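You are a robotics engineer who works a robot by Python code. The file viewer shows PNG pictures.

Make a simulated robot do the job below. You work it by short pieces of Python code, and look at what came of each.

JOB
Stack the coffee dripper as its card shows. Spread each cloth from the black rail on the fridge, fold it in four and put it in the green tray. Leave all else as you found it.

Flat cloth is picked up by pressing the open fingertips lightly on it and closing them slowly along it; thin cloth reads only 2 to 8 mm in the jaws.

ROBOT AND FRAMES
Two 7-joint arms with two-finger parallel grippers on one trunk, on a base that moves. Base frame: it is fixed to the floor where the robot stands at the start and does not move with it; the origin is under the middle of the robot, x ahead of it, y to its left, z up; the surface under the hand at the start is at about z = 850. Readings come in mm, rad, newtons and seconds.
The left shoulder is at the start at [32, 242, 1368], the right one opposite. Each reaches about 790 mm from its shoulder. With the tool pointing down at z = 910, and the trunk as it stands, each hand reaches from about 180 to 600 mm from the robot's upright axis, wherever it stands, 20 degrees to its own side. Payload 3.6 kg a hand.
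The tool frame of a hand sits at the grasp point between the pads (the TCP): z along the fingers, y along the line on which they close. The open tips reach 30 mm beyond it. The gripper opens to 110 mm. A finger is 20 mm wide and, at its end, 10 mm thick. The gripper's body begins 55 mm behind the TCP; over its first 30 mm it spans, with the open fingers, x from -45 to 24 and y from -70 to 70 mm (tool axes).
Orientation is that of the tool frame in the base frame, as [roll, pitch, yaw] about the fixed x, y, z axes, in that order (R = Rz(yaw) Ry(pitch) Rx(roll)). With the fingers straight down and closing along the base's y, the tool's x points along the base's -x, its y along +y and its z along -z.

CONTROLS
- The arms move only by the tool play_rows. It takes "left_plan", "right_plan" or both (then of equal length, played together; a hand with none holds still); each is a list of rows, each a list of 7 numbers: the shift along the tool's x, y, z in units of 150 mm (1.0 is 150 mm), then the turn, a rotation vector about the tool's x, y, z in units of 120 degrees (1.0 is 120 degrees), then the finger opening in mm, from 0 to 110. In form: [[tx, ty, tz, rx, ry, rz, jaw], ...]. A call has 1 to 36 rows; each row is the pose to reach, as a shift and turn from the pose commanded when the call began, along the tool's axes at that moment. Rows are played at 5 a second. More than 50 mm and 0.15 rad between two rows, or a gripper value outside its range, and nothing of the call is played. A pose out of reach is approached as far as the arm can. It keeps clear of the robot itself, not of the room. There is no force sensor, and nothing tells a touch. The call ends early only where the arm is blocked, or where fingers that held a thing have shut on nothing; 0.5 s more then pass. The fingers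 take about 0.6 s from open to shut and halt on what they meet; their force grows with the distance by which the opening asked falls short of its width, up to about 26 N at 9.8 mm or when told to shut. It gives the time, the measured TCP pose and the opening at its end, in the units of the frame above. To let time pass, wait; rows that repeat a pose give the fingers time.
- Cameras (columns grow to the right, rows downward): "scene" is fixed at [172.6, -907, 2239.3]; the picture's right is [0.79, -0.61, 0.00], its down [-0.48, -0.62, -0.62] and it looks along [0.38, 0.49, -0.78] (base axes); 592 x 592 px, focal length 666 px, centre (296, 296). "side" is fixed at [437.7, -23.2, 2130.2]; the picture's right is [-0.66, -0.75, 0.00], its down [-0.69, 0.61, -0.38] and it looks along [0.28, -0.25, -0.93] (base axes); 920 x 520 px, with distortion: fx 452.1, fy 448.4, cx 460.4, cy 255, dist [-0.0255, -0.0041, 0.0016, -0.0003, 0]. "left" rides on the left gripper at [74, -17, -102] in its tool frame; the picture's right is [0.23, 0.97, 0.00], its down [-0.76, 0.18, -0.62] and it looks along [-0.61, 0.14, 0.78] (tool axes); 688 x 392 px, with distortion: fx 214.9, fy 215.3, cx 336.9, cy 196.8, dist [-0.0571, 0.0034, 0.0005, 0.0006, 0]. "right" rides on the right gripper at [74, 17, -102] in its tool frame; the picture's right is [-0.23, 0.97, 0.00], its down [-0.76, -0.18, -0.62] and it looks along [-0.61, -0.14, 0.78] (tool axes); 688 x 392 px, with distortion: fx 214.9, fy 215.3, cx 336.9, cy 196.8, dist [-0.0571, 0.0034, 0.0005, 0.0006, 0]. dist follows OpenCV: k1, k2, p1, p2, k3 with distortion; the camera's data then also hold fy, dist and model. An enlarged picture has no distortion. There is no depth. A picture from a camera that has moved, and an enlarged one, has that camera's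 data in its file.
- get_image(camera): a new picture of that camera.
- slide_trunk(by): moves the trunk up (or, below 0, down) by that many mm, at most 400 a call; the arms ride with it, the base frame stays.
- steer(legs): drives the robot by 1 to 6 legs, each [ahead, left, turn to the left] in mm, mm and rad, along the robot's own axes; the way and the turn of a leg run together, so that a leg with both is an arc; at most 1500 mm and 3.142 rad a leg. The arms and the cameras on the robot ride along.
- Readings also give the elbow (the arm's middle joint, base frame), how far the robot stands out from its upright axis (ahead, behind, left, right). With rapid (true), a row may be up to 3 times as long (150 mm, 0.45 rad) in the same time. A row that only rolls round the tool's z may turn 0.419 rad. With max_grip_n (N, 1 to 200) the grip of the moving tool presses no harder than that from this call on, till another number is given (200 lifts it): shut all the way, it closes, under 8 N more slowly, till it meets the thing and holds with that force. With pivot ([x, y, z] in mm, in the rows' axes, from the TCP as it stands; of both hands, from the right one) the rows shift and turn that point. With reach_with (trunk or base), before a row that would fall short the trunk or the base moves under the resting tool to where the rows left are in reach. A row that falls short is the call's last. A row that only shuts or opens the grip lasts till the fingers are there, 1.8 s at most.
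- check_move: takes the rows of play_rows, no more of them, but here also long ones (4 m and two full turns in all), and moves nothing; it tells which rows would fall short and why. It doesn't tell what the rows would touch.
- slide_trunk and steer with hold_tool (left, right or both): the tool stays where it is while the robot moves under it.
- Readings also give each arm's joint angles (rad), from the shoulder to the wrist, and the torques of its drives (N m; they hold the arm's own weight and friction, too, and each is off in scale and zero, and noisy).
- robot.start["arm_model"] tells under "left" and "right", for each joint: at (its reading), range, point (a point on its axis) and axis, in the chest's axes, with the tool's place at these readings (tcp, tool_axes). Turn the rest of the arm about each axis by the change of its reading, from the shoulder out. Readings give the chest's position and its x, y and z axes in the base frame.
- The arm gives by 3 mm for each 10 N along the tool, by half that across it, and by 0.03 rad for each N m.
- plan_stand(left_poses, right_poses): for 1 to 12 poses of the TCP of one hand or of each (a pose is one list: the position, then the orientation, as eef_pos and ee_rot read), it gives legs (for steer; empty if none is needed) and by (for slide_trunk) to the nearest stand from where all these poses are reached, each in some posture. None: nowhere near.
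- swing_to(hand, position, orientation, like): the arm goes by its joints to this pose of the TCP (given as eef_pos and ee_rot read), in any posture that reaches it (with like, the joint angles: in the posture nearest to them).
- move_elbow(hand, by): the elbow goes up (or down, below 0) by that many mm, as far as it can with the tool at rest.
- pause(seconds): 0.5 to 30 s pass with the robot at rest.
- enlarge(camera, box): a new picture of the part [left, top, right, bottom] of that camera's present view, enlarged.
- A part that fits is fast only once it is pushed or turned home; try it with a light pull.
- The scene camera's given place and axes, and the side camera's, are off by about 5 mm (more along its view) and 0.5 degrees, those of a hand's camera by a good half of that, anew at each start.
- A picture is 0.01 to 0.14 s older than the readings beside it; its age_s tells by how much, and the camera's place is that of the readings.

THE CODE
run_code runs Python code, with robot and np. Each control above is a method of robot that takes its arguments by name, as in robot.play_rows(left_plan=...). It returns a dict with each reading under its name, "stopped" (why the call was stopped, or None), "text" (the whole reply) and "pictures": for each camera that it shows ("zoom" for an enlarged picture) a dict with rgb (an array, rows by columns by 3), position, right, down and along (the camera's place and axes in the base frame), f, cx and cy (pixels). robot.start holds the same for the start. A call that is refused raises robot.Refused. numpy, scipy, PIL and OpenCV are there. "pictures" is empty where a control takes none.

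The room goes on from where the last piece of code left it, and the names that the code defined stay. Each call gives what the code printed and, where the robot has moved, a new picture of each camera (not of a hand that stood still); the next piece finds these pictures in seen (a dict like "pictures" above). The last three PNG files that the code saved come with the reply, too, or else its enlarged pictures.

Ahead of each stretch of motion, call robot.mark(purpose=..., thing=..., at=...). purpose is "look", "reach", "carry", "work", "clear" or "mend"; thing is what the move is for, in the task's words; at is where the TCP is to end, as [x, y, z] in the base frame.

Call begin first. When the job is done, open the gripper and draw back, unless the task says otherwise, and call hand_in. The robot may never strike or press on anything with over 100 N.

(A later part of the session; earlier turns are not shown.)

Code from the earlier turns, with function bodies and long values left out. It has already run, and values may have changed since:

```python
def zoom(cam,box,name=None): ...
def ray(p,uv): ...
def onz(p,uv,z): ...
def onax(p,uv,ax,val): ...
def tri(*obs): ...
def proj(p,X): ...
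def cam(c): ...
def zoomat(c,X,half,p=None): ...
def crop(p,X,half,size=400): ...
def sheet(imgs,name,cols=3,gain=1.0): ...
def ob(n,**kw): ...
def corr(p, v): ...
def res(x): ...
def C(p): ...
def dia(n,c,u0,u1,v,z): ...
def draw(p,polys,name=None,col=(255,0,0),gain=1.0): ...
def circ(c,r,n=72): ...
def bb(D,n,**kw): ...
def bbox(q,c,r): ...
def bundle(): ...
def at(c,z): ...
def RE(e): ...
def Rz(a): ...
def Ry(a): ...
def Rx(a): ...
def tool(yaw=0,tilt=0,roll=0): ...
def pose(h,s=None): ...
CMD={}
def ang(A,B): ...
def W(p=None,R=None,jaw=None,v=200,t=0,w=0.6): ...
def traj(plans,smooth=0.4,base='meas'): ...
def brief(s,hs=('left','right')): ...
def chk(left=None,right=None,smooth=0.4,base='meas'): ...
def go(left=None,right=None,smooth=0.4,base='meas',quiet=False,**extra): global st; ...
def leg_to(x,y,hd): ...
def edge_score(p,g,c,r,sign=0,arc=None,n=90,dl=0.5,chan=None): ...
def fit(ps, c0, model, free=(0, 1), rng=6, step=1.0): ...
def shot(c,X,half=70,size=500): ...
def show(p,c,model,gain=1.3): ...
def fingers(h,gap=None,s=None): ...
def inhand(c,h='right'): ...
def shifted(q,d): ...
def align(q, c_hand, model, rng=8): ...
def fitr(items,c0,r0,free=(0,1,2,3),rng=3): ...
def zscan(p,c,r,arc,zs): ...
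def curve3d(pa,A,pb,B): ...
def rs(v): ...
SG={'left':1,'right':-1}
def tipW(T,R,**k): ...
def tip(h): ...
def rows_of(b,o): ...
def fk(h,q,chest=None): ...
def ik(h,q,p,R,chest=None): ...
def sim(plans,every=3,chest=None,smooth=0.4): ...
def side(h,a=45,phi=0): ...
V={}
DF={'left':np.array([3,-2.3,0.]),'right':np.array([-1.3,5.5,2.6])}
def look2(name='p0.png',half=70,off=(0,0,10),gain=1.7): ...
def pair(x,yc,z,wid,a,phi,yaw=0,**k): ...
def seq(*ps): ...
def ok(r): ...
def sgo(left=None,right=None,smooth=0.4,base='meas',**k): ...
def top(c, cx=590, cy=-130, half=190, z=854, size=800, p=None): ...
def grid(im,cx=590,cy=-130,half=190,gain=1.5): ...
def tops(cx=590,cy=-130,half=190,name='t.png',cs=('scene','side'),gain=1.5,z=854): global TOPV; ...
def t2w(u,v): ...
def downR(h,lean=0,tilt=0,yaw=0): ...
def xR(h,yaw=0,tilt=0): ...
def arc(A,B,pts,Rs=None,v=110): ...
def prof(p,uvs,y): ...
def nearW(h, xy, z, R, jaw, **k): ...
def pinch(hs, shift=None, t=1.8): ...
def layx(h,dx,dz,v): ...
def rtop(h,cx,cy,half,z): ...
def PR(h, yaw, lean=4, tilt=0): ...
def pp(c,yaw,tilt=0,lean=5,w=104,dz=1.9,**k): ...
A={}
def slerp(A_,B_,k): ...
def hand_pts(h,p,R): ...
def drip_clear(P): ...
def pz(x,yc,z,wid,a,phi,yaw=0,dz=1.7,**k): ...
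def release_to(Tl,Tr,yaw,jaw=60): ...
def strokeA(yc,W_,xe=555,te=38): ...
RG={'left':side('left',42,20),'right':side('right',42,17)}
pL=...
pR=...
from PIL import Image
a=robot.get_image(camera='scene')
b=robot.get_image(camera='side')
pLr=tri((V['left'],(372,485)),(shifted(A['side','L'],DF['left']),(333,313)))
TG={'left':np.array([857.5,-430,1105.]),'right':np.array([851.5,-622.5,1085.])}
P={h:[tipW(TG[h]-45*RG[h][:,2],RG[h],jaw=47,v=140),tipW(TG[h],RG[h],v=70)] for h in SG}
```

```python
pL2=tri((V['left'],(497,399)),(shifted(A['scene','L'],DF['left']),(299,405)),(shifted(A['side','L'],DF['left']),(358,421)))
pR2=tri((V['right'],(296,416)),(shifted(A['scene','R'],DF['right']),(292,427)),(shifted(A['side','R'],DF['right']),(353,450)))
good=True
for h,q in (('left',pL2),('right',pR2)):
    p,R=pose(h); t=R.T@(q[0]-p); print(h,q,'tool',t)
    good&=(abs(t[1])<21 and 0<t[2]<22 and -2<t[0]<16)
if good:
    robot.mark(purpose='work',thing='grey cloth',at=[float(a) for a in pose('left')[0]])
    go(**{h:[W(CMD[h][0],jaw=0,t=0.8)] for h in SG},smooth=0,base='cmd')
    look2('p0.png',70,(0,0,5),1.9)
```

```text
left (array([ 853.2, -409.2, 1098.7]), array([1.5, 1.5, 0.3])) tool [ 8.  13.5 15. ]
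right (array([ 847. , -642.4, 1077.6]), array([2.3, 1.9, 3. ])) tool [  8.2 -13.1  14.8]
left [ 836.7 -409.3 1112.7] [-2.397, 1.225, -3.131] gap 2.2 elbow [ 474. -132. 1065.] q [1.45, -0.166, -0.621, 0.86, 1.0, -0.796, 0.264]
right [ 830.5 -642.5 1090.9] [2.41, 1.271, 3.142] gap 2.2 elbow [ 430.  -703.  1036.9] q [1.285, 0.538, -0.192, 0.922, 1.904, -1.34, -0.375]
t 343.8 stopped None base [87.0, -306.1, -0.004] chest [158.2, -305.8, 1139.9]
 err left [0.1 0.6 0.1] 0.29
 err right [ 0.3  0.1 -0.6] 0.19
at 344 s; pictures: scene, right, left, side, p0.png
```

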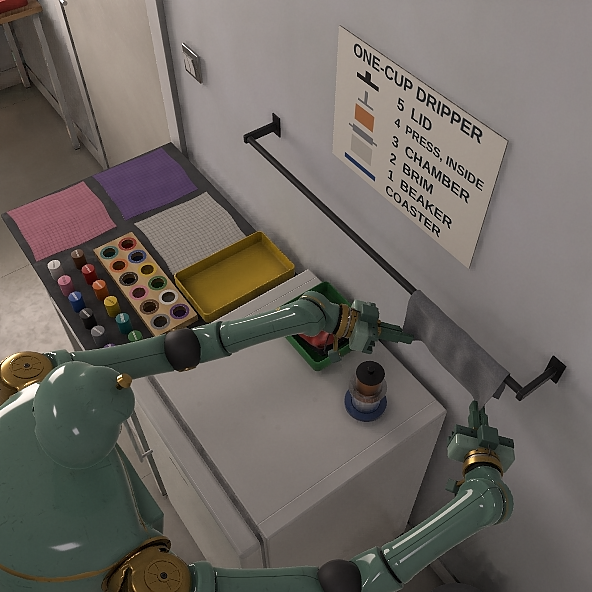

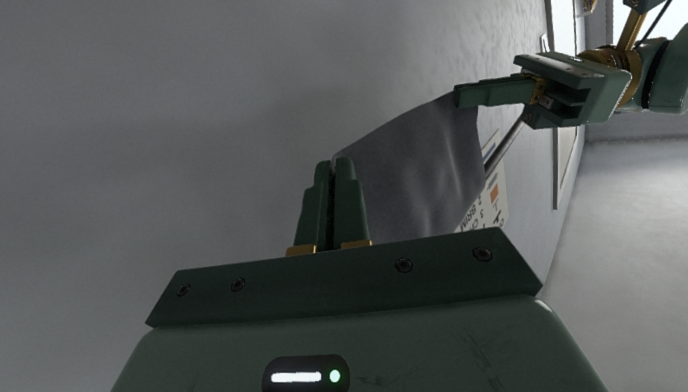

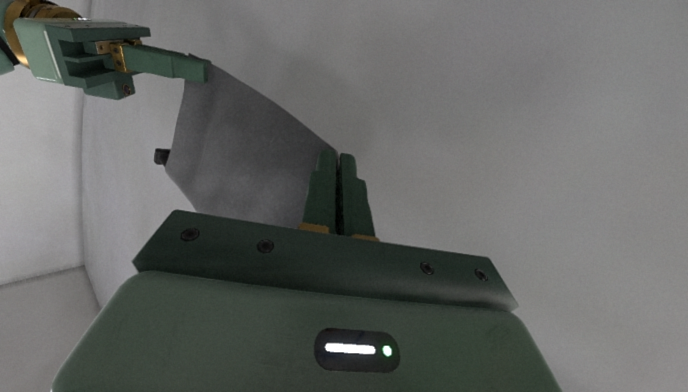

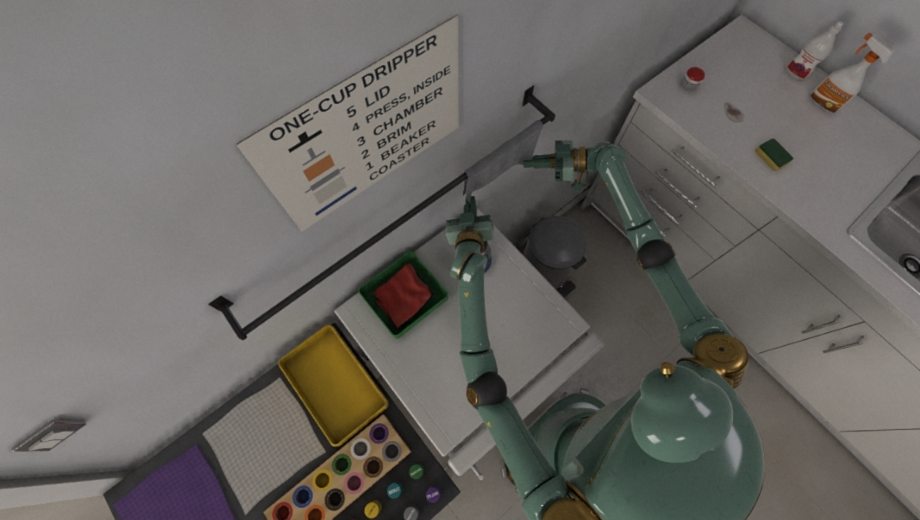

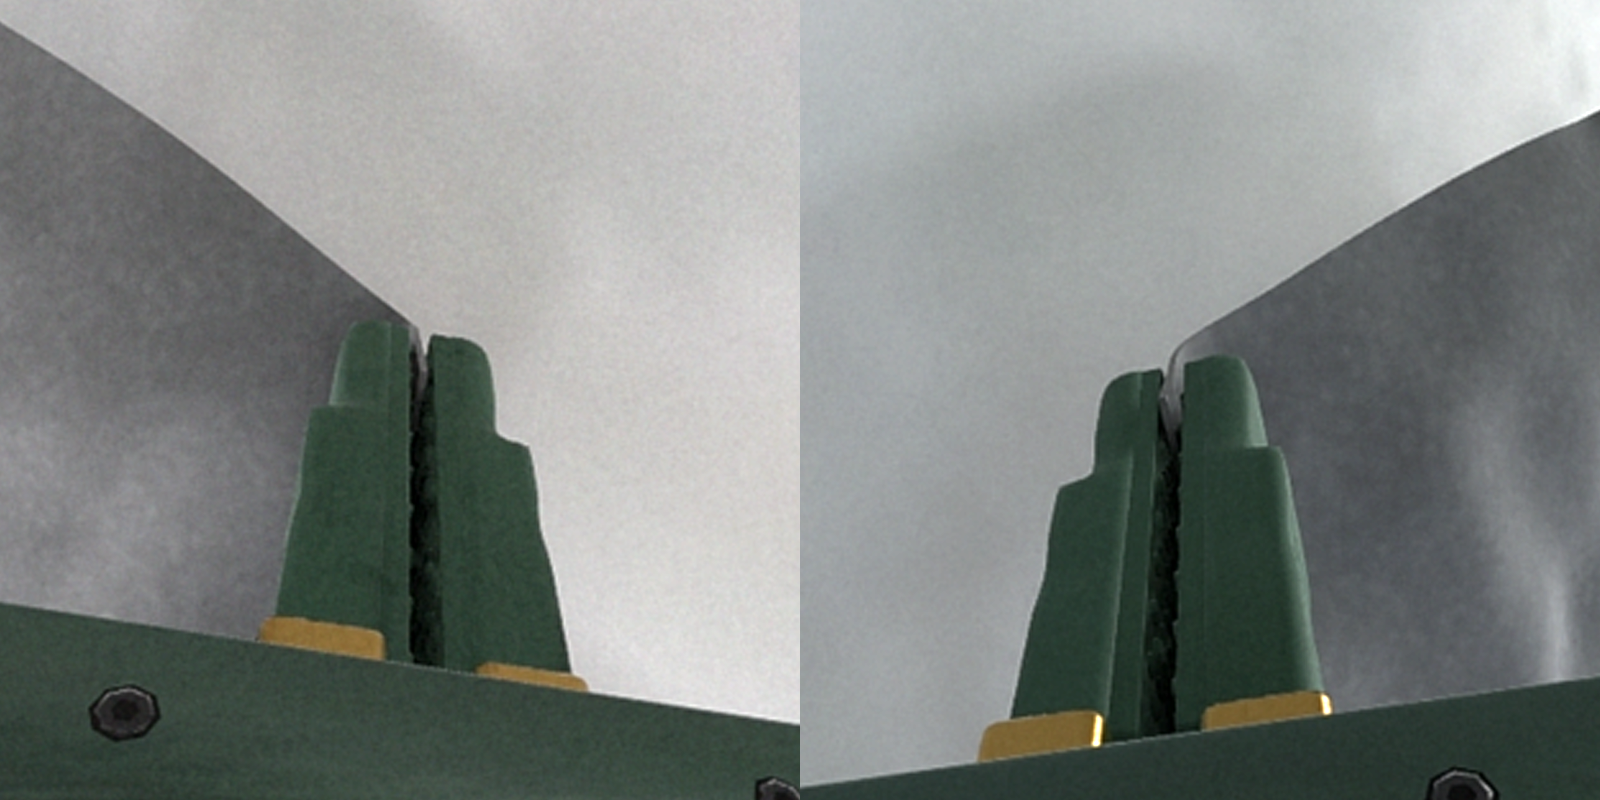

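```python
yc=-526.3
P=seq(pz(805,yc,1126,194,41,26,-2,8,v=110),pz(744,yc,1195,195,40,42,-2,4,v=160),pz(713,yc,1275,195,40,54,-2,1.7,v=170),pz(678,yc,1340,195,40,62,-2,1.7,v=150),pz(638,yc,1352,195,40,63,-2,1.7,v=90))
print(drip_clear(P)); sim(P,4)
r=chk(**P)
```

```text
{'left': 63, 'right': 195}
l 0 [ 832. -409. 1115.] q 1.45 -0.16 -0.62 0.89 0.99 -0.83 0.30 el [ 475. -131. 1063.] wr [ 700. -282. 1164.] 
l 4 [ 770. -409. 1166.] q 1.47 -0.13 -0.59 1.18 1.08 -1.30 0.74 el [ 479. -122. 1072.] wr [ 651. -281. 1241.] 
l 8 [ 713. -409. 1267.] q 1.79 -0.21 -0.48 1.01 1.44 -1.81 1.17 el [ 479. -143. 1171.] wr [ 623. -284. 1378.] 
l 12 [ 664. -409. 1362.] q 2.20 -0.30 -0.36 0.54 1.68 -2.01 1.30 el [ 434. -166. 1285.] wr [ 600. -285. 1491.] 
l 15 [ 632. -409. 1374.] q 2.16 -0.28 -0.36 0.73 1.78 -2.16 1.52 el [ 440. -162. 1276.] wr [ 570. -285. 1504.] 
r 0 [ 826. -642. 1094.] q 1.28 0.55 -0.20 0.95 1.90 -1.34 -0.33 el [ 428. -706. 1036.] wr [ 691. -769. 1138.] 
r 4 [ 762. -642. 1153.] q 1.31 0.75 -0.33 1.30 1.95 -1.52 0.27 el [ 400. -753. 1058.] wr [ 635. -762. 1227.] 
r 8 [ 705. -642. 1262.] q 1.78 0.79 -0.59 1.15 2.30 -2.02 0.85 el [ 408. -757. 1163.] wr [ 607. -761. 1373.] 
r 12 [ 656. -643. 1359.] q 2.22 0.67 -0.85 0.77 2.71 -2.48 1.24 el [ 400. -725. 1266.] wr [ 583. -762. 1487.] 
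r 15 [ 623. -643. 1371.] q 2.25 0.75 -0.90 0.90 2.84 -2.51 1.38 el [ 384. -743. 1266.] wr [ 553. -762. 1500.] 
16 rows: every row is in reach
at 344 s; pictures: scene, side
```

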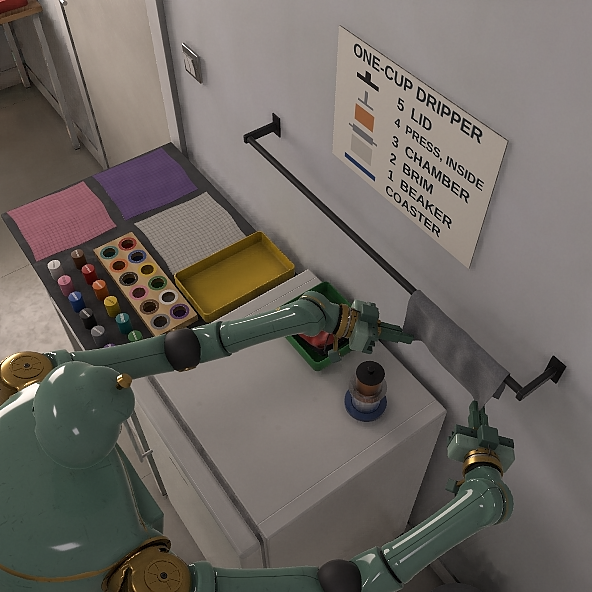

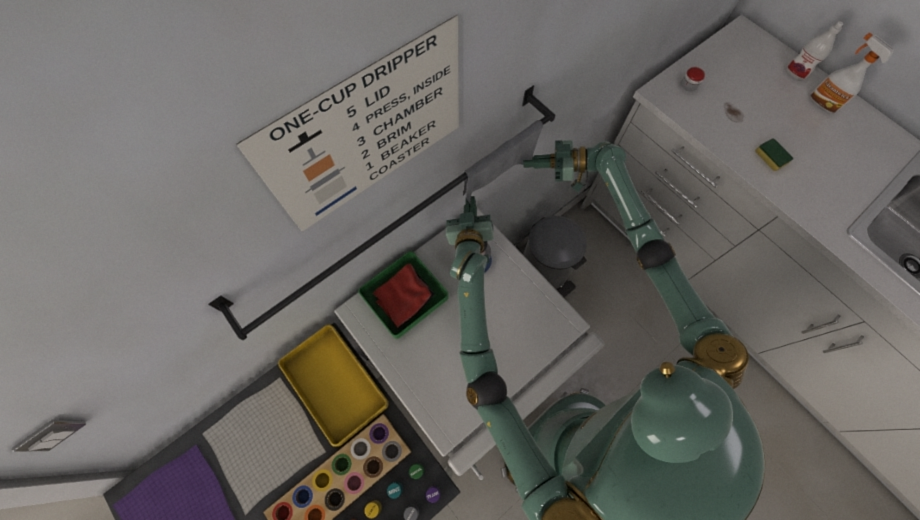

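```python
robot.mark(purpose='carry',thing='grey cloth',at=[float(a) for a in P['left'][-1]['p']])
go(**P)
X=np.array([680,-526,1230.])
sheet([shot('scene',X,230,700)['rgb'],shot('side',X,230,700)['rgb']],'p0.png',2,1.5)
```

```text
left [ 631.8 -410.3 1374.8] [-2.45, 0.475, 3.105] gap 2.2 elbow [ 438.2 -162.9 1278.1] q [2.171, -0.29, -0.354, 0.719, 1.768, -2.159, 1.517]
right [ 622.2 -642.9 1370.8] [2.441, 0.473, 3.107] gap 2.2 elbow [ 381. -746. 1267.] q [2.258, 0.759, -0.927, 0.908, 2.845, -2.484, 1.361]
t 347.6 stopped None base [87.0, -306.1, -0.004] chest [158.2, -305.8, 1139.9]
 err left [ 0.2 -1.1  0.6] 0.4
 err right [-1.3 -0.3  0. ] 0.18
at 349 s; pictures: scene, right, left, side, p0.png
```

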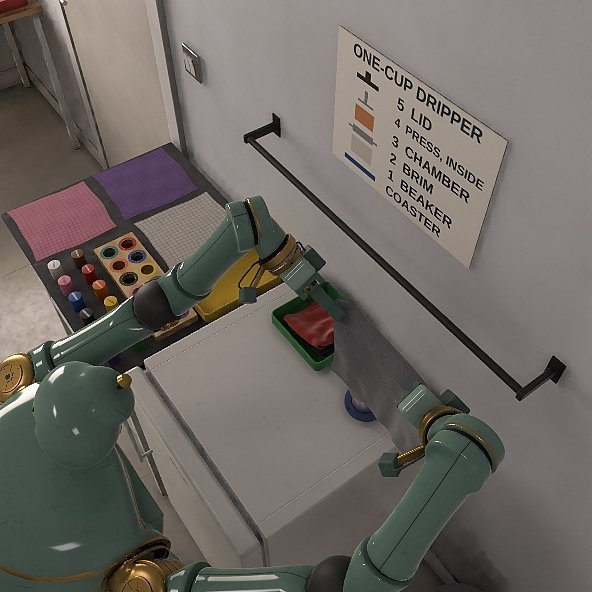

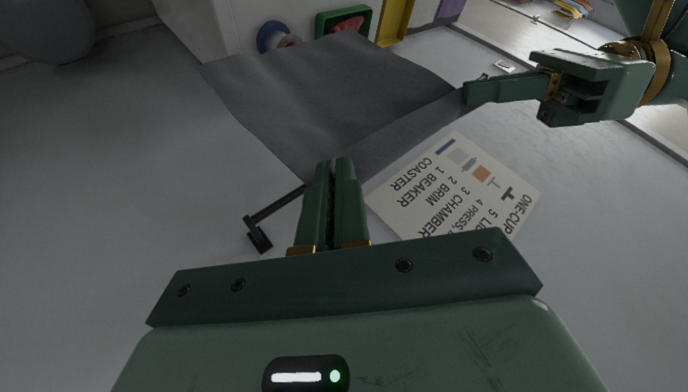

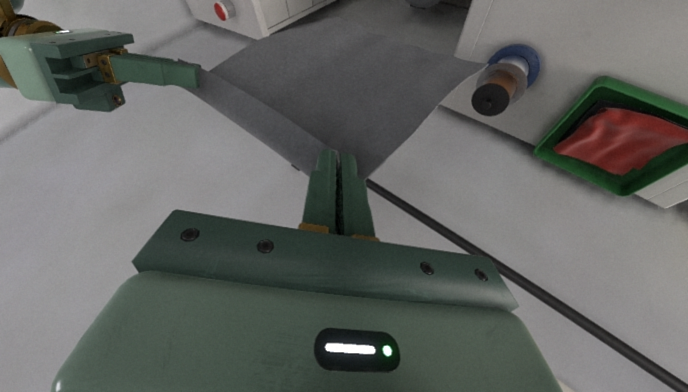

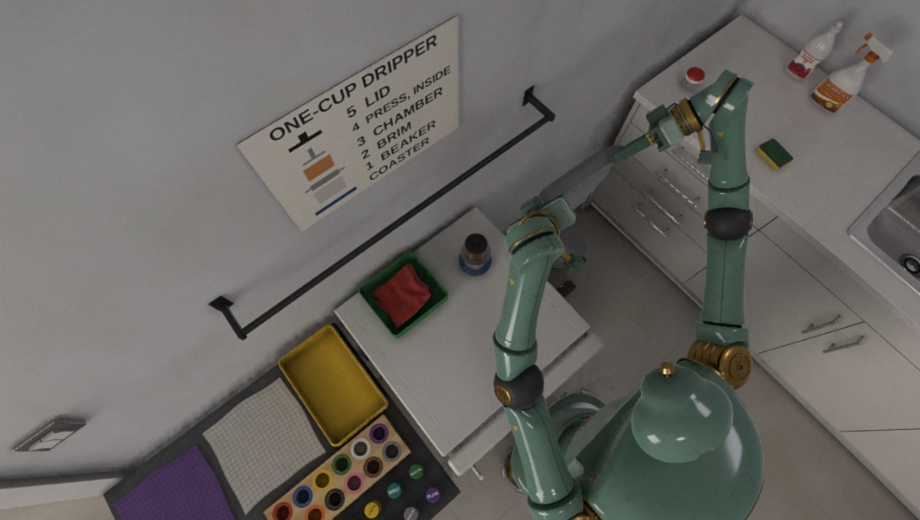

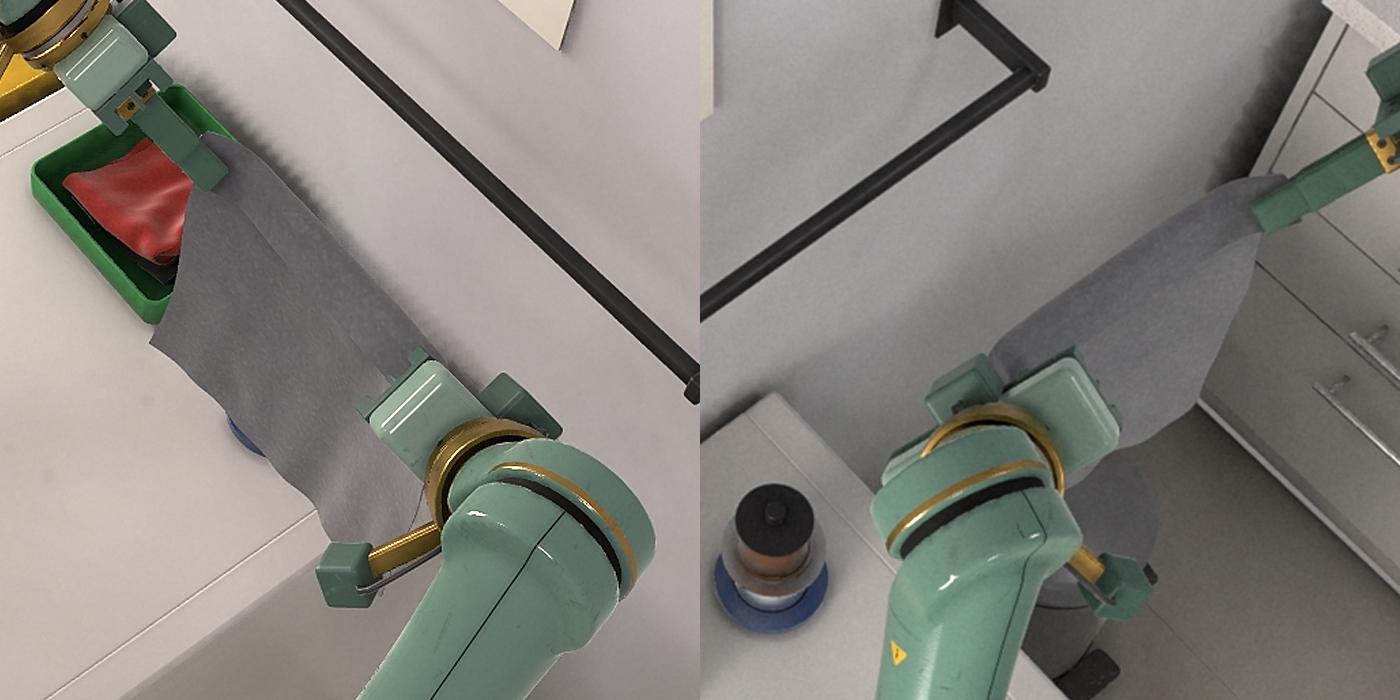

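```python
robot.mark(purpose='carry',thing='grey cloth',at=[640,-213,1375])
st=robot.steer(legs=[leg_to(95,-109.4,-0.002)]); CMD.clear()
brief(st,['left','right'])
print(tip('left'),tip('right'))
X=(tip('left')+tip('right'))/2+[30,0,-200]
A['scene','H']=shot('scene',X,200,800); A['side','H']=shot('side',X,200,800)
look2('p1.png',170,(20,0,-220),1.6)
for h in SG: V[h]=shot(h,X+[0,0,-30],170,800)
sheet([A['scene','H']['rgb'],A['side','H']['rgb'],V['left']['rgb'],V['right']['rgb']],'p1.png',2,1.6)
```

```text
left [ 639.7 -214.9 1375. ] [-2.447, 0.47, 3.107] gap 2.2 elbow [ 445.1   32.  1279.1] q [2.173, -0.29, -0.351, 0.712, 1.772, -2.159, 1.517]
right [ 630.7 -447.5 1370.6] [2.442, 0.473, 3.109] gap 2.2 elbow [ 389.9 -550.1 1266.9] q [2.258, 0.759, -0.925, 0.908, 2.845, -2.484, 1.36]
t 352.1 stopped None base [95.4, -109.7, 0.0] chest [165.4, -111.1, 1140.1]
[ 649.5 -234.5 1354.4] [ 641.8 -428.5 1350.2]
at 354 s; pictures: scene, right, left, side, p1.png
```

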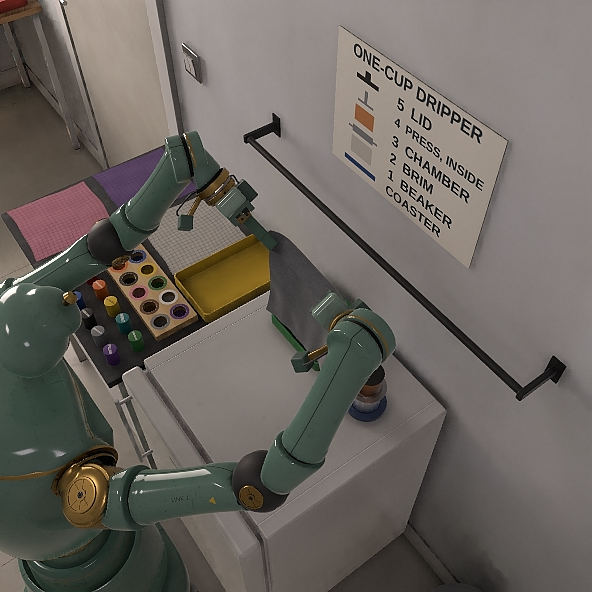

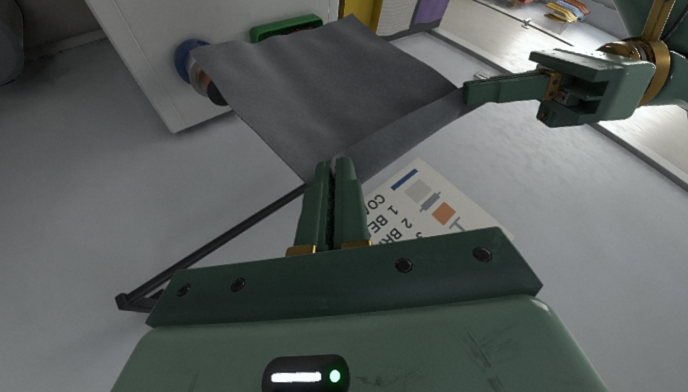

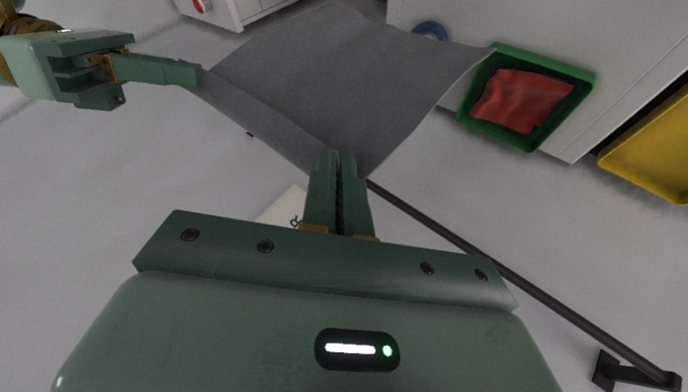

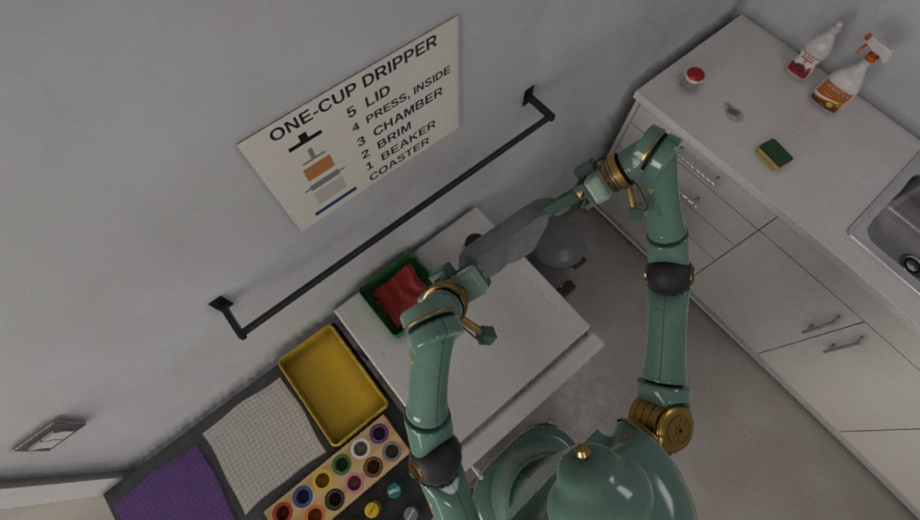

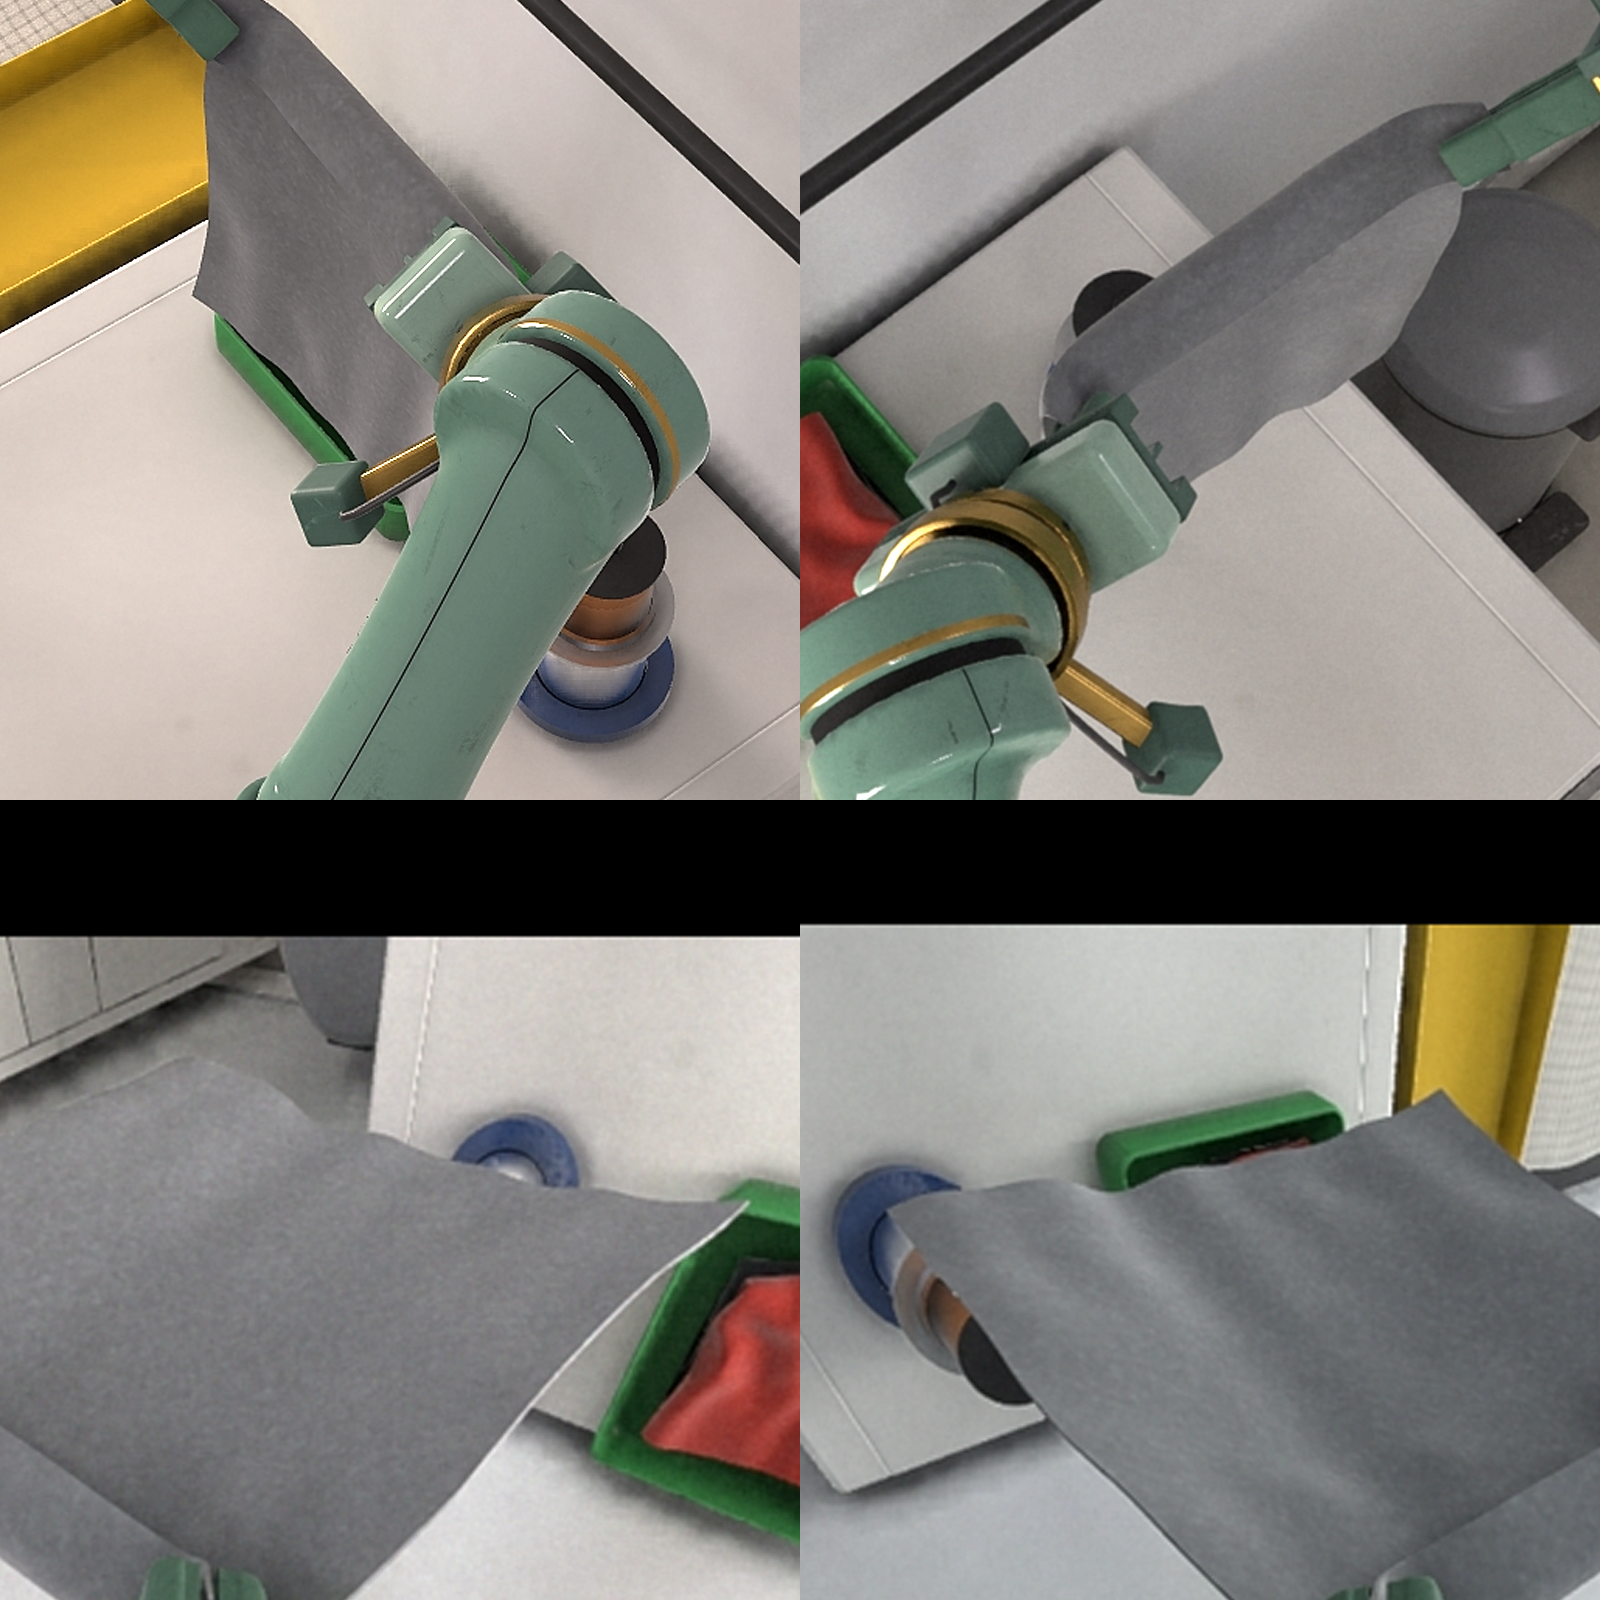

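```python
print(tri((shifted(A['scene','H'],DF['left']),(193,294)),(V['left'],(748,402)),(V['right'],(642,289))))
print(tri((shifted(A['side','H'],DF['right']),(586,354)),(V['right'],(87,412))))
print(tri((V['left'],(190,257)),(V['right'],(87,412))))
print(tip('left'),tip('right'))
```

```text
(array([ 651.1, -201.4, 1133.4]), array([4.2, 2.4, 4.4]))
(array([ 648.4, -444.3, 1113.6]), array([1.8, 1.8]))
(array([ 644.4, -445.9, 1120.1]), array([2.9, 2.9]))
[ 649.5 -234.5 1354.4] [ 641.8 -428.5 1350.2]
at 354 s; pictures: none, as the robot has not moved
```

```python
yc=-150; w=195
S1=[pz(685,-235,1275,w,40,68,-2,0,v=200),pz(735,-165,1175,w,39,72,-2,-3,v=180),pz(762,yc,1140,w,38,73,-2,-3.8,v=130),pz(793,yc,1128,w,38,70,-2,-3.8,v=80),pz(792,yc,1105,w,38,70,-2,-3.8,v=50)]
S2=[pz(760,yc,1088,w,38,73,-2,-3.8,v=90),pz(725,yc,1064,w,38,76,-2,-3,v=110),pz(650,yc,1000,w,38,82,-2,-1,v=130),pz(560,yc,924,w,38,88,-2,1.7,v=140),pz(500,yc,882,w+1,38,90,-2,1.9,v=120),pz(460,yc,868,w+3,38,90,-2,1.9,v=80)]
P=seq(*(S1+S2))
print(drip_clear(P)); sim(P,5); r=chk(**P)
```

```text
{'left': 299, 'right': 87}
l 0 [ 643. -207. 1369.] q 2.14 -0.27 -0.35 0.76 1.79 -2.18 1.54 el [ 452.   37. 1270.] wr [ 582.  -83. 1499.] 
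l 5 [ 703.  -87. 1251.] q 1.76 -0.02 -0.33 1.09 1.98 -2.39 1.59 el [ 496.  116. 1161.] wr [ 657.   36. 1388.] 
l 10 [ 775.  -34. 1152.] q 1.65 0.00 -0.22 0.85 1.70 -2.24 1.15 el [ 497.  126. 1128.] wr [ 731.   85. 1294.] 
l 15 [ 761.  -34. 1109.] q 1.49 0.02 -0.22 1.04 1.73 -2.28 1.23 el [ 492.  132. 1079.] wr [ 720.   85. 1251.] 
l 20 [ 670.  -34. 1038.] q 1.18 0.17 -0.34 1.55 2.04 -2.41 1.65 el [457. 174. 989.] wr [ 649.   84. 1186.] 
l 25 [569. -34. 954.] q 0.85 0.29 -0.40 1.95 2.07 -2.36 1.81 el [389. 209. 913.] wr [ 566.   83. 1104.] 
l 30 [479. -33. 899.] q 0.53 0.33 -0.39 2.24 1.98 -2.32 1.83 el [308. 223. 864.] wr [ 483.   84. 1048.] 
l 32 [464. -33. 894.] q 0.48 0.34 -0.39 2.29 1.96 -2.32 1.84 el [295. 225. 859.] wr [ 468.   84. 1043.] 
r 0 [ 634. -440. 1365.] q 2.23 0.76 -0.91 0.94 2.82 -2.45 1.36 el [ 393. -550. 1261.] wr [ 565. -560. 1494.] 
r 5 [ 695. -320. 1254.] q 1.91 0.63 -0.85 1.19 2.47 -2.07 1.32 el [ 445. -518. 1193.] wr [ 640. -439. 1391.] 
r 10 [ 767. -266. 1160.] q 1.76 0.42 -0.85 0.99 2.18 -1.90 1.09 el [ 478. -460. 1155.] wr [ 715. -381. 1302.] 
r 15 [ 753. -266. 1116.] q 1.64 0.49 -0.85 1.16 2.15 -1.83 1.12 el [ 470. -481. 1121.] wr [ 704. -381. 1259.] 
r 20 [ 662. -266. 1042.] q 1.41 0.72 -0.87 1.64 2.19 -1.73 1.33 el [ 424. -542. 1068.] wr [ 633. -382. 1189.] 
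r 25 [ 560. -266.  951.] q 1.11 0.92 -0.87 2.02 2.08 -1.54 1.40 el [ 360. -588. 1026.] wr [ 550. -383. 1101.] 
r 30 [ 471. -267.  895.] q 0.84 1.09 -0.87 2.30 1.88 -1.33 1.40 el [ 299. -618. 1016.] wr [ 467. -384. 1045.] 
r 32 [ 456. -267.  890.] q 0.80 1.12 -0.87 2.35 1.84 -1.29 1.40 el [ 289. -623. 1018.] wr [ 452. -384. 1039.] 
33 rows: every row is in reach
at 354 s; pictures: scene, side
```

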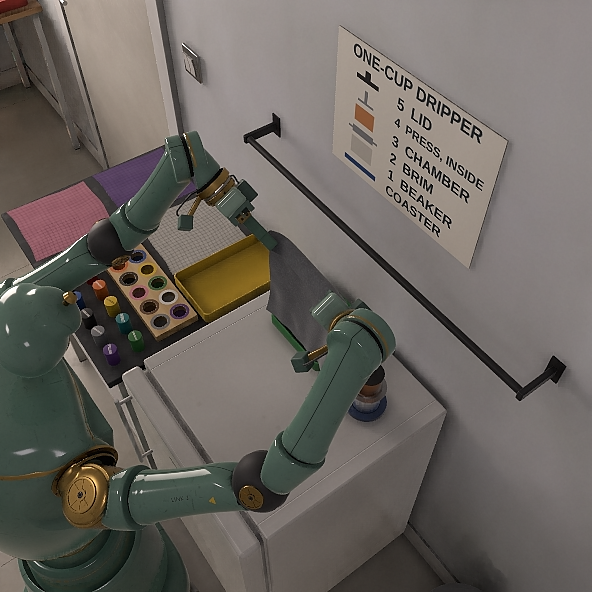

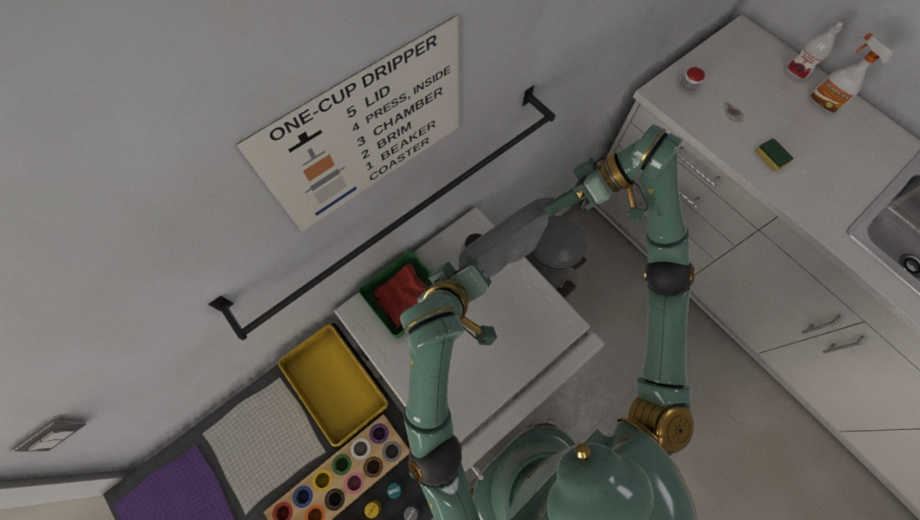

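```python
P=seq(*S1)
robot.mark(purpose='carry',thing='grey cloth',at=[float(a) for a in P['left'][-1]['p']])
go(**P)
st=robot.move_elbow(hand='left',by=90); brief(st,['left','right'])
P=seq(*S2); print(drip_clear(P)); sim(P,4)
X=np.array([790,-155,900.])
sheet([shot('scene',X,170,700)['rgb'],shot('side',X,170,700)['rgb'],shot('left',X,170,700)['rgb'],shot('right',X,170,700)['rgb']],'p1.png',2,1.6)
```

```text
left [ 787.9  -32.8 1123. ] [-2.482, 0.347, 3.107] gap 2.2 elbow [ 495.9  130.  1114.9] q [1.602, 0.019, -0.255, 0.831, 1.644, -2.121, 1.031]
right [ 780.4 -264.6 1131.7] [2.482, 0.346, 3.108] gap 2.2 elbow [ 478.8 -458.  1142.9] q [1.717, 0.417, -0.871, 0.969, 2.128, -1.812, 0.998]
t 357.8 stopped None base [95.4, -109.9, 0.0] chest [165.2, -110.5, 1140.7]
 err left [-0.1  1.  -0.4] 0.25
 err right [0.5 1.  0.7] 0.26
left [ 788.4  -32.7 1123.6] [-2.482, 0.347, 3.107] gap 2.2 elbow [ 483.  200. 1199.] q [1.958, 0.316, -1.491, 0.827, 2.487, -1.445, 0.754]
right [ 779.7 -264.  1131.3] [2.482, 0.346, 3.108] gap 2.2 elbow [ 478.9 -458.1 1141.9] q [1.716, 0.417, -0.871, 0.972, 2.126, -1.808, 1.0]
t 360.0 stopped None base [95.3, -109.8, 0.0] chest [165.0, -110.4, 1141.1]
{'left': 299, 'right': 87}
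l 0 [ 784.  -33. 1121.] q 1.96 0.33 -1.50 0.86 2.48 -1.44 0.77 el [ 483.  205. 1198.] wr [ 738.   85. 1263.] 
l 4 [ 723.  -34. 1083.] q 1.93 0.52 -1.55 1.28 2.43 -1.31 0.95 el [ 465.  261. 1185.] wr [ 691.   84. 1228.] 
l 8 [ 647.  -34. 1020.] q 1.87 0.68 -1.63 1.65 2.31 -1.15 1.10 el [ 444.  304. 1164.] wr [ 631.   84. 1168.] 
l 12 [567. -34. 953.] q 1.79 0.79 -1.72 1.95 2.13 -0.98 1.23 el [ 424.  333. 1140.] wr [ 565.   83. 1102.] 
l 16 [494. -33. 904.] q 1.72 0.86 -1.82 2.19 1.84 -0.84 1.40 el [ 407.  350. 1121.] wr [ 498.   84. 1054.] 
l 19 [464. -33. 894.] q 1.70 0.89 -1.86 2.28 1.69 -0.81 1.51 el [ 401.  357. 1115.] wr [ 468.   84. 1043.] 
r 0 [ 776. -264. 1129.] q 1.70 0.43 -0.87 1.00 2.13 -1.81 1.02 el [ 478. -462. 1139.] wr [ 722. -379. 1271.] 
r 4 [ 714. -266. 1088.] q 1.56 0.61 -0.90 1.38 2.20 -1.78 1.22 el [ 452. -511. 1102.] wr [ 674. -381. 1234.] 
r 8 [ 639. -266. 1021.] q 1.37 0.78 -0.91 1.74 2.18 -1.66 1.34 el [ 410. -556. 1062.] wr [ 615. -382. 1170.] 
r 12 [ 559. -266.  950.] q 1.13 0.94 -0.91 2.03 2.08 -1.50 1.38 el [ 358. -590. 1032.] wr [ 548. -383. 1099.] 
r 16 [ 485. -267.  900.] q 0.91 1.07 -0.91 2.25 1.92 -1.33 1.38 el [ 309. -615. 1022.] wr [ 481. -384. 1050.] 
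r 19 [ 456. -267.  890.] q 0.83 1.13 -0.92 2.35 1.84 -1.26 1.39 el [ 291. -624. 1025.] wr [ 452. -384. 1039.]
at 361 s; pictures: scene, right, left, side, p1.png
```

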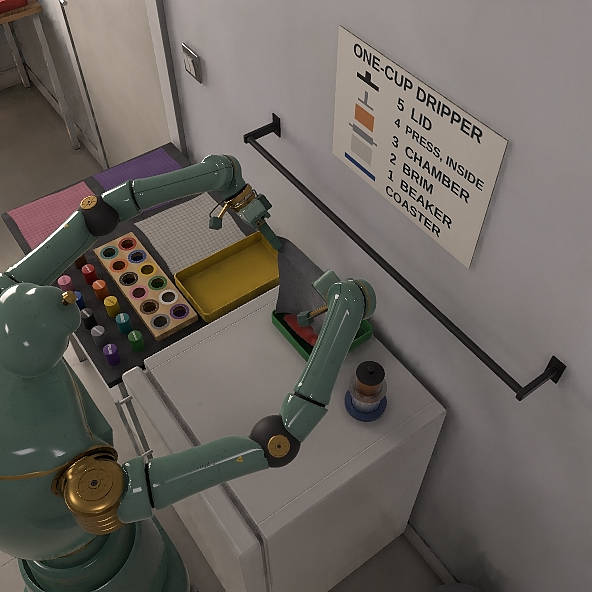

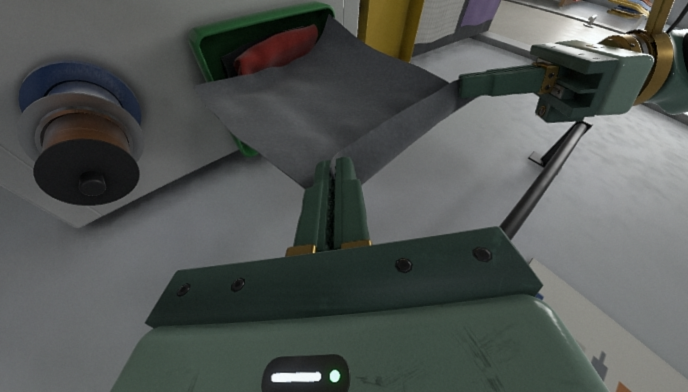

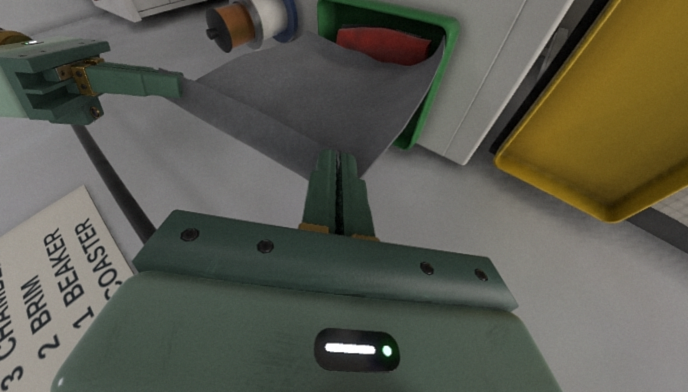

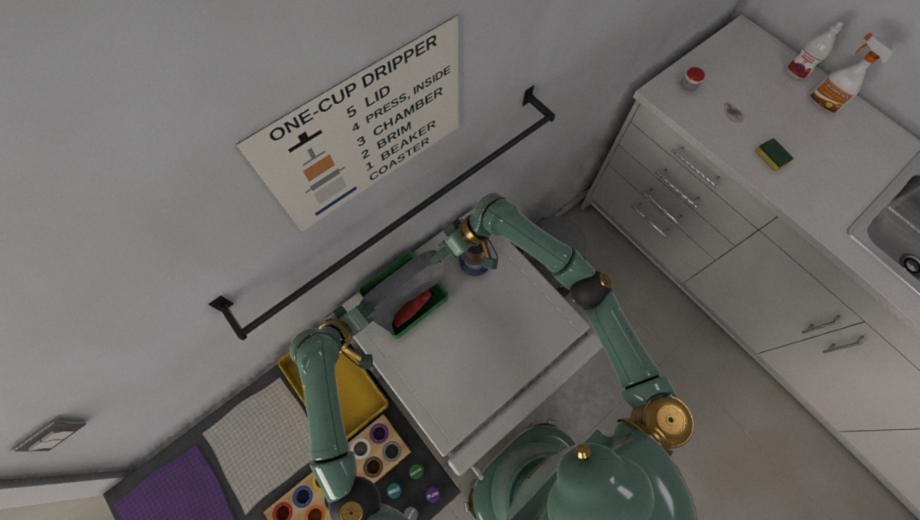

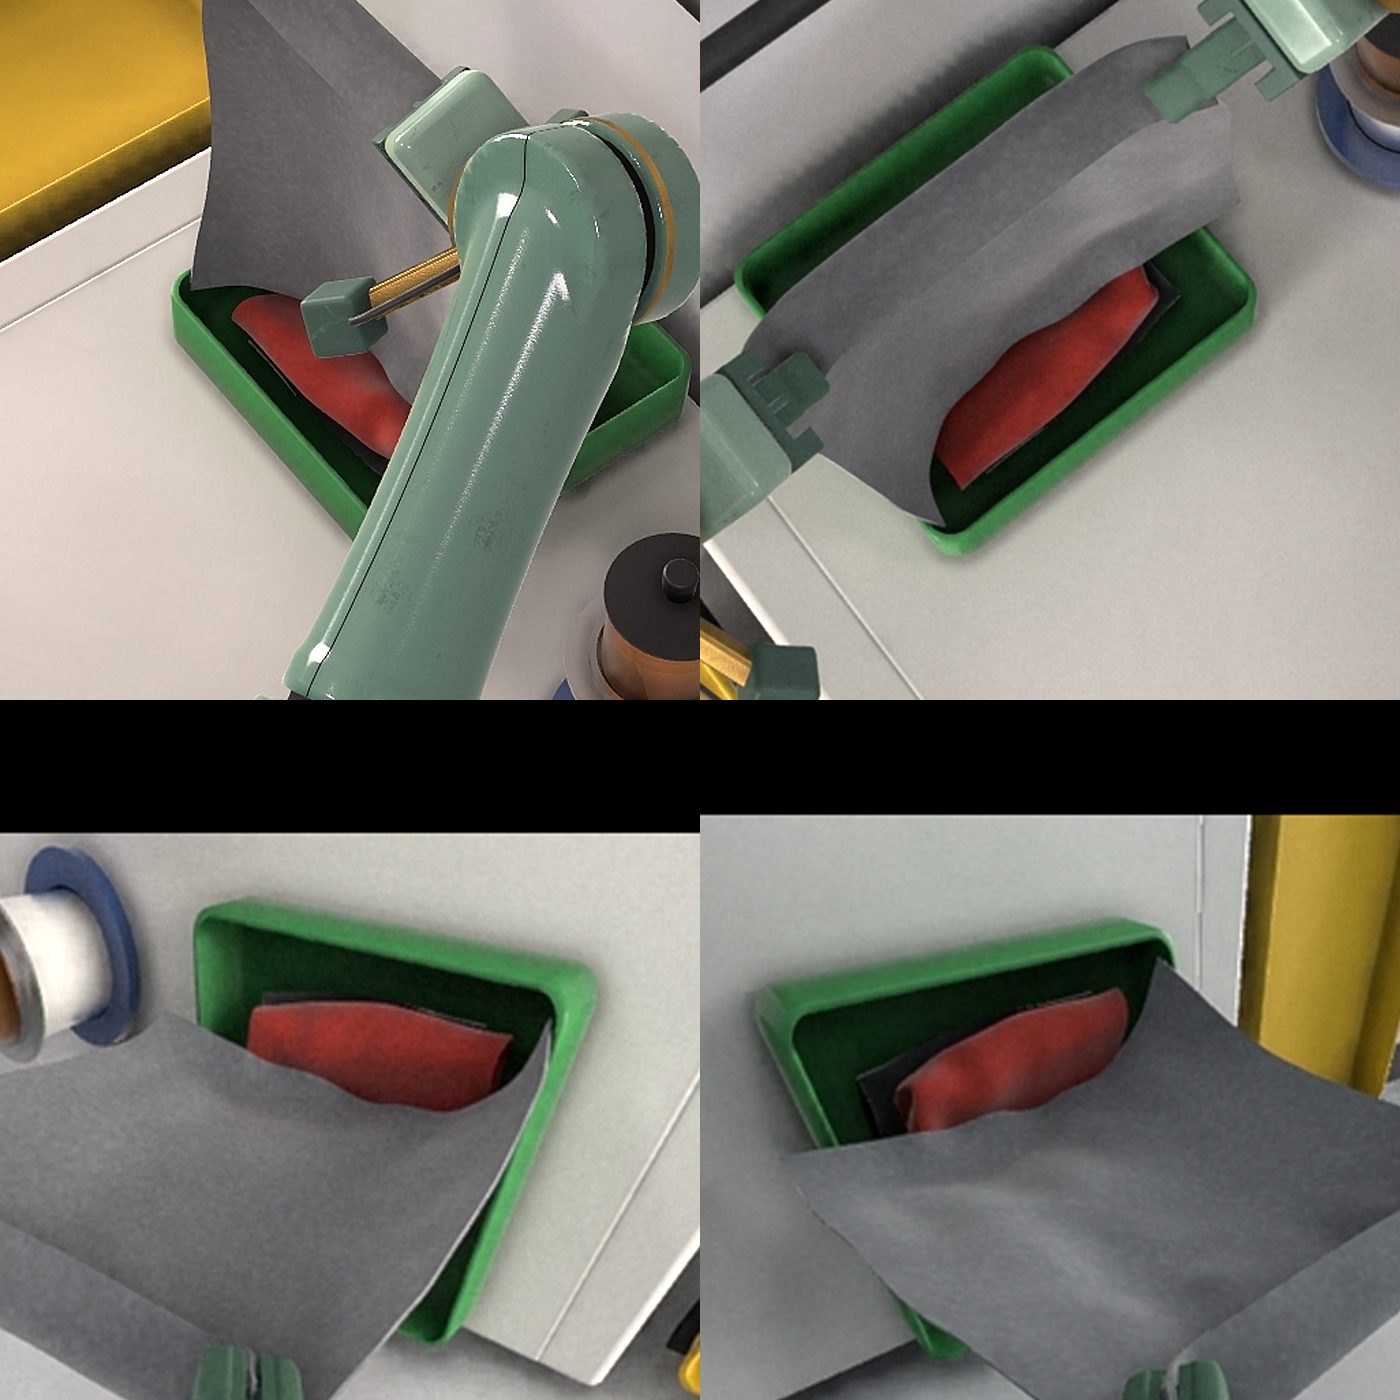

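```python
robot.mark(purpose='work',thing='spread grey cloth',at=[float(a) for a in P['left'][-1]['p']])
sgo(**P)
tops(600,-150,200,'t.png')
```

```text
20 rows: every row is in reach
left [463.7 -33.4 893.1] [-2.476, 0.003, 3.103] gap 2.2 elbow [ 400.   357.  1113.2] q [1.691, 0.894, -1.85, 2.288, 1.688, -0.815, 1.513]
right [ 456.7 -266.   889.1] [2.475, 0.005, 3.112] gap 2.4 elbow [ 290.  -623.1 1021. ] q [0.817, 1.121, -0.892, 2.347, 1.836, -1.274, 1.389]
t 365.6 stopped None base [95.4, -109.9, 0.0] chest [165.0, -110.5, 1140.3]
 err left [-0.4 -0.8 -0.4] 0.3
 err right [ 0.8  1.4 -0.6] 0.46
at 366 s; pictures: scene, right, left, side, t.png
```

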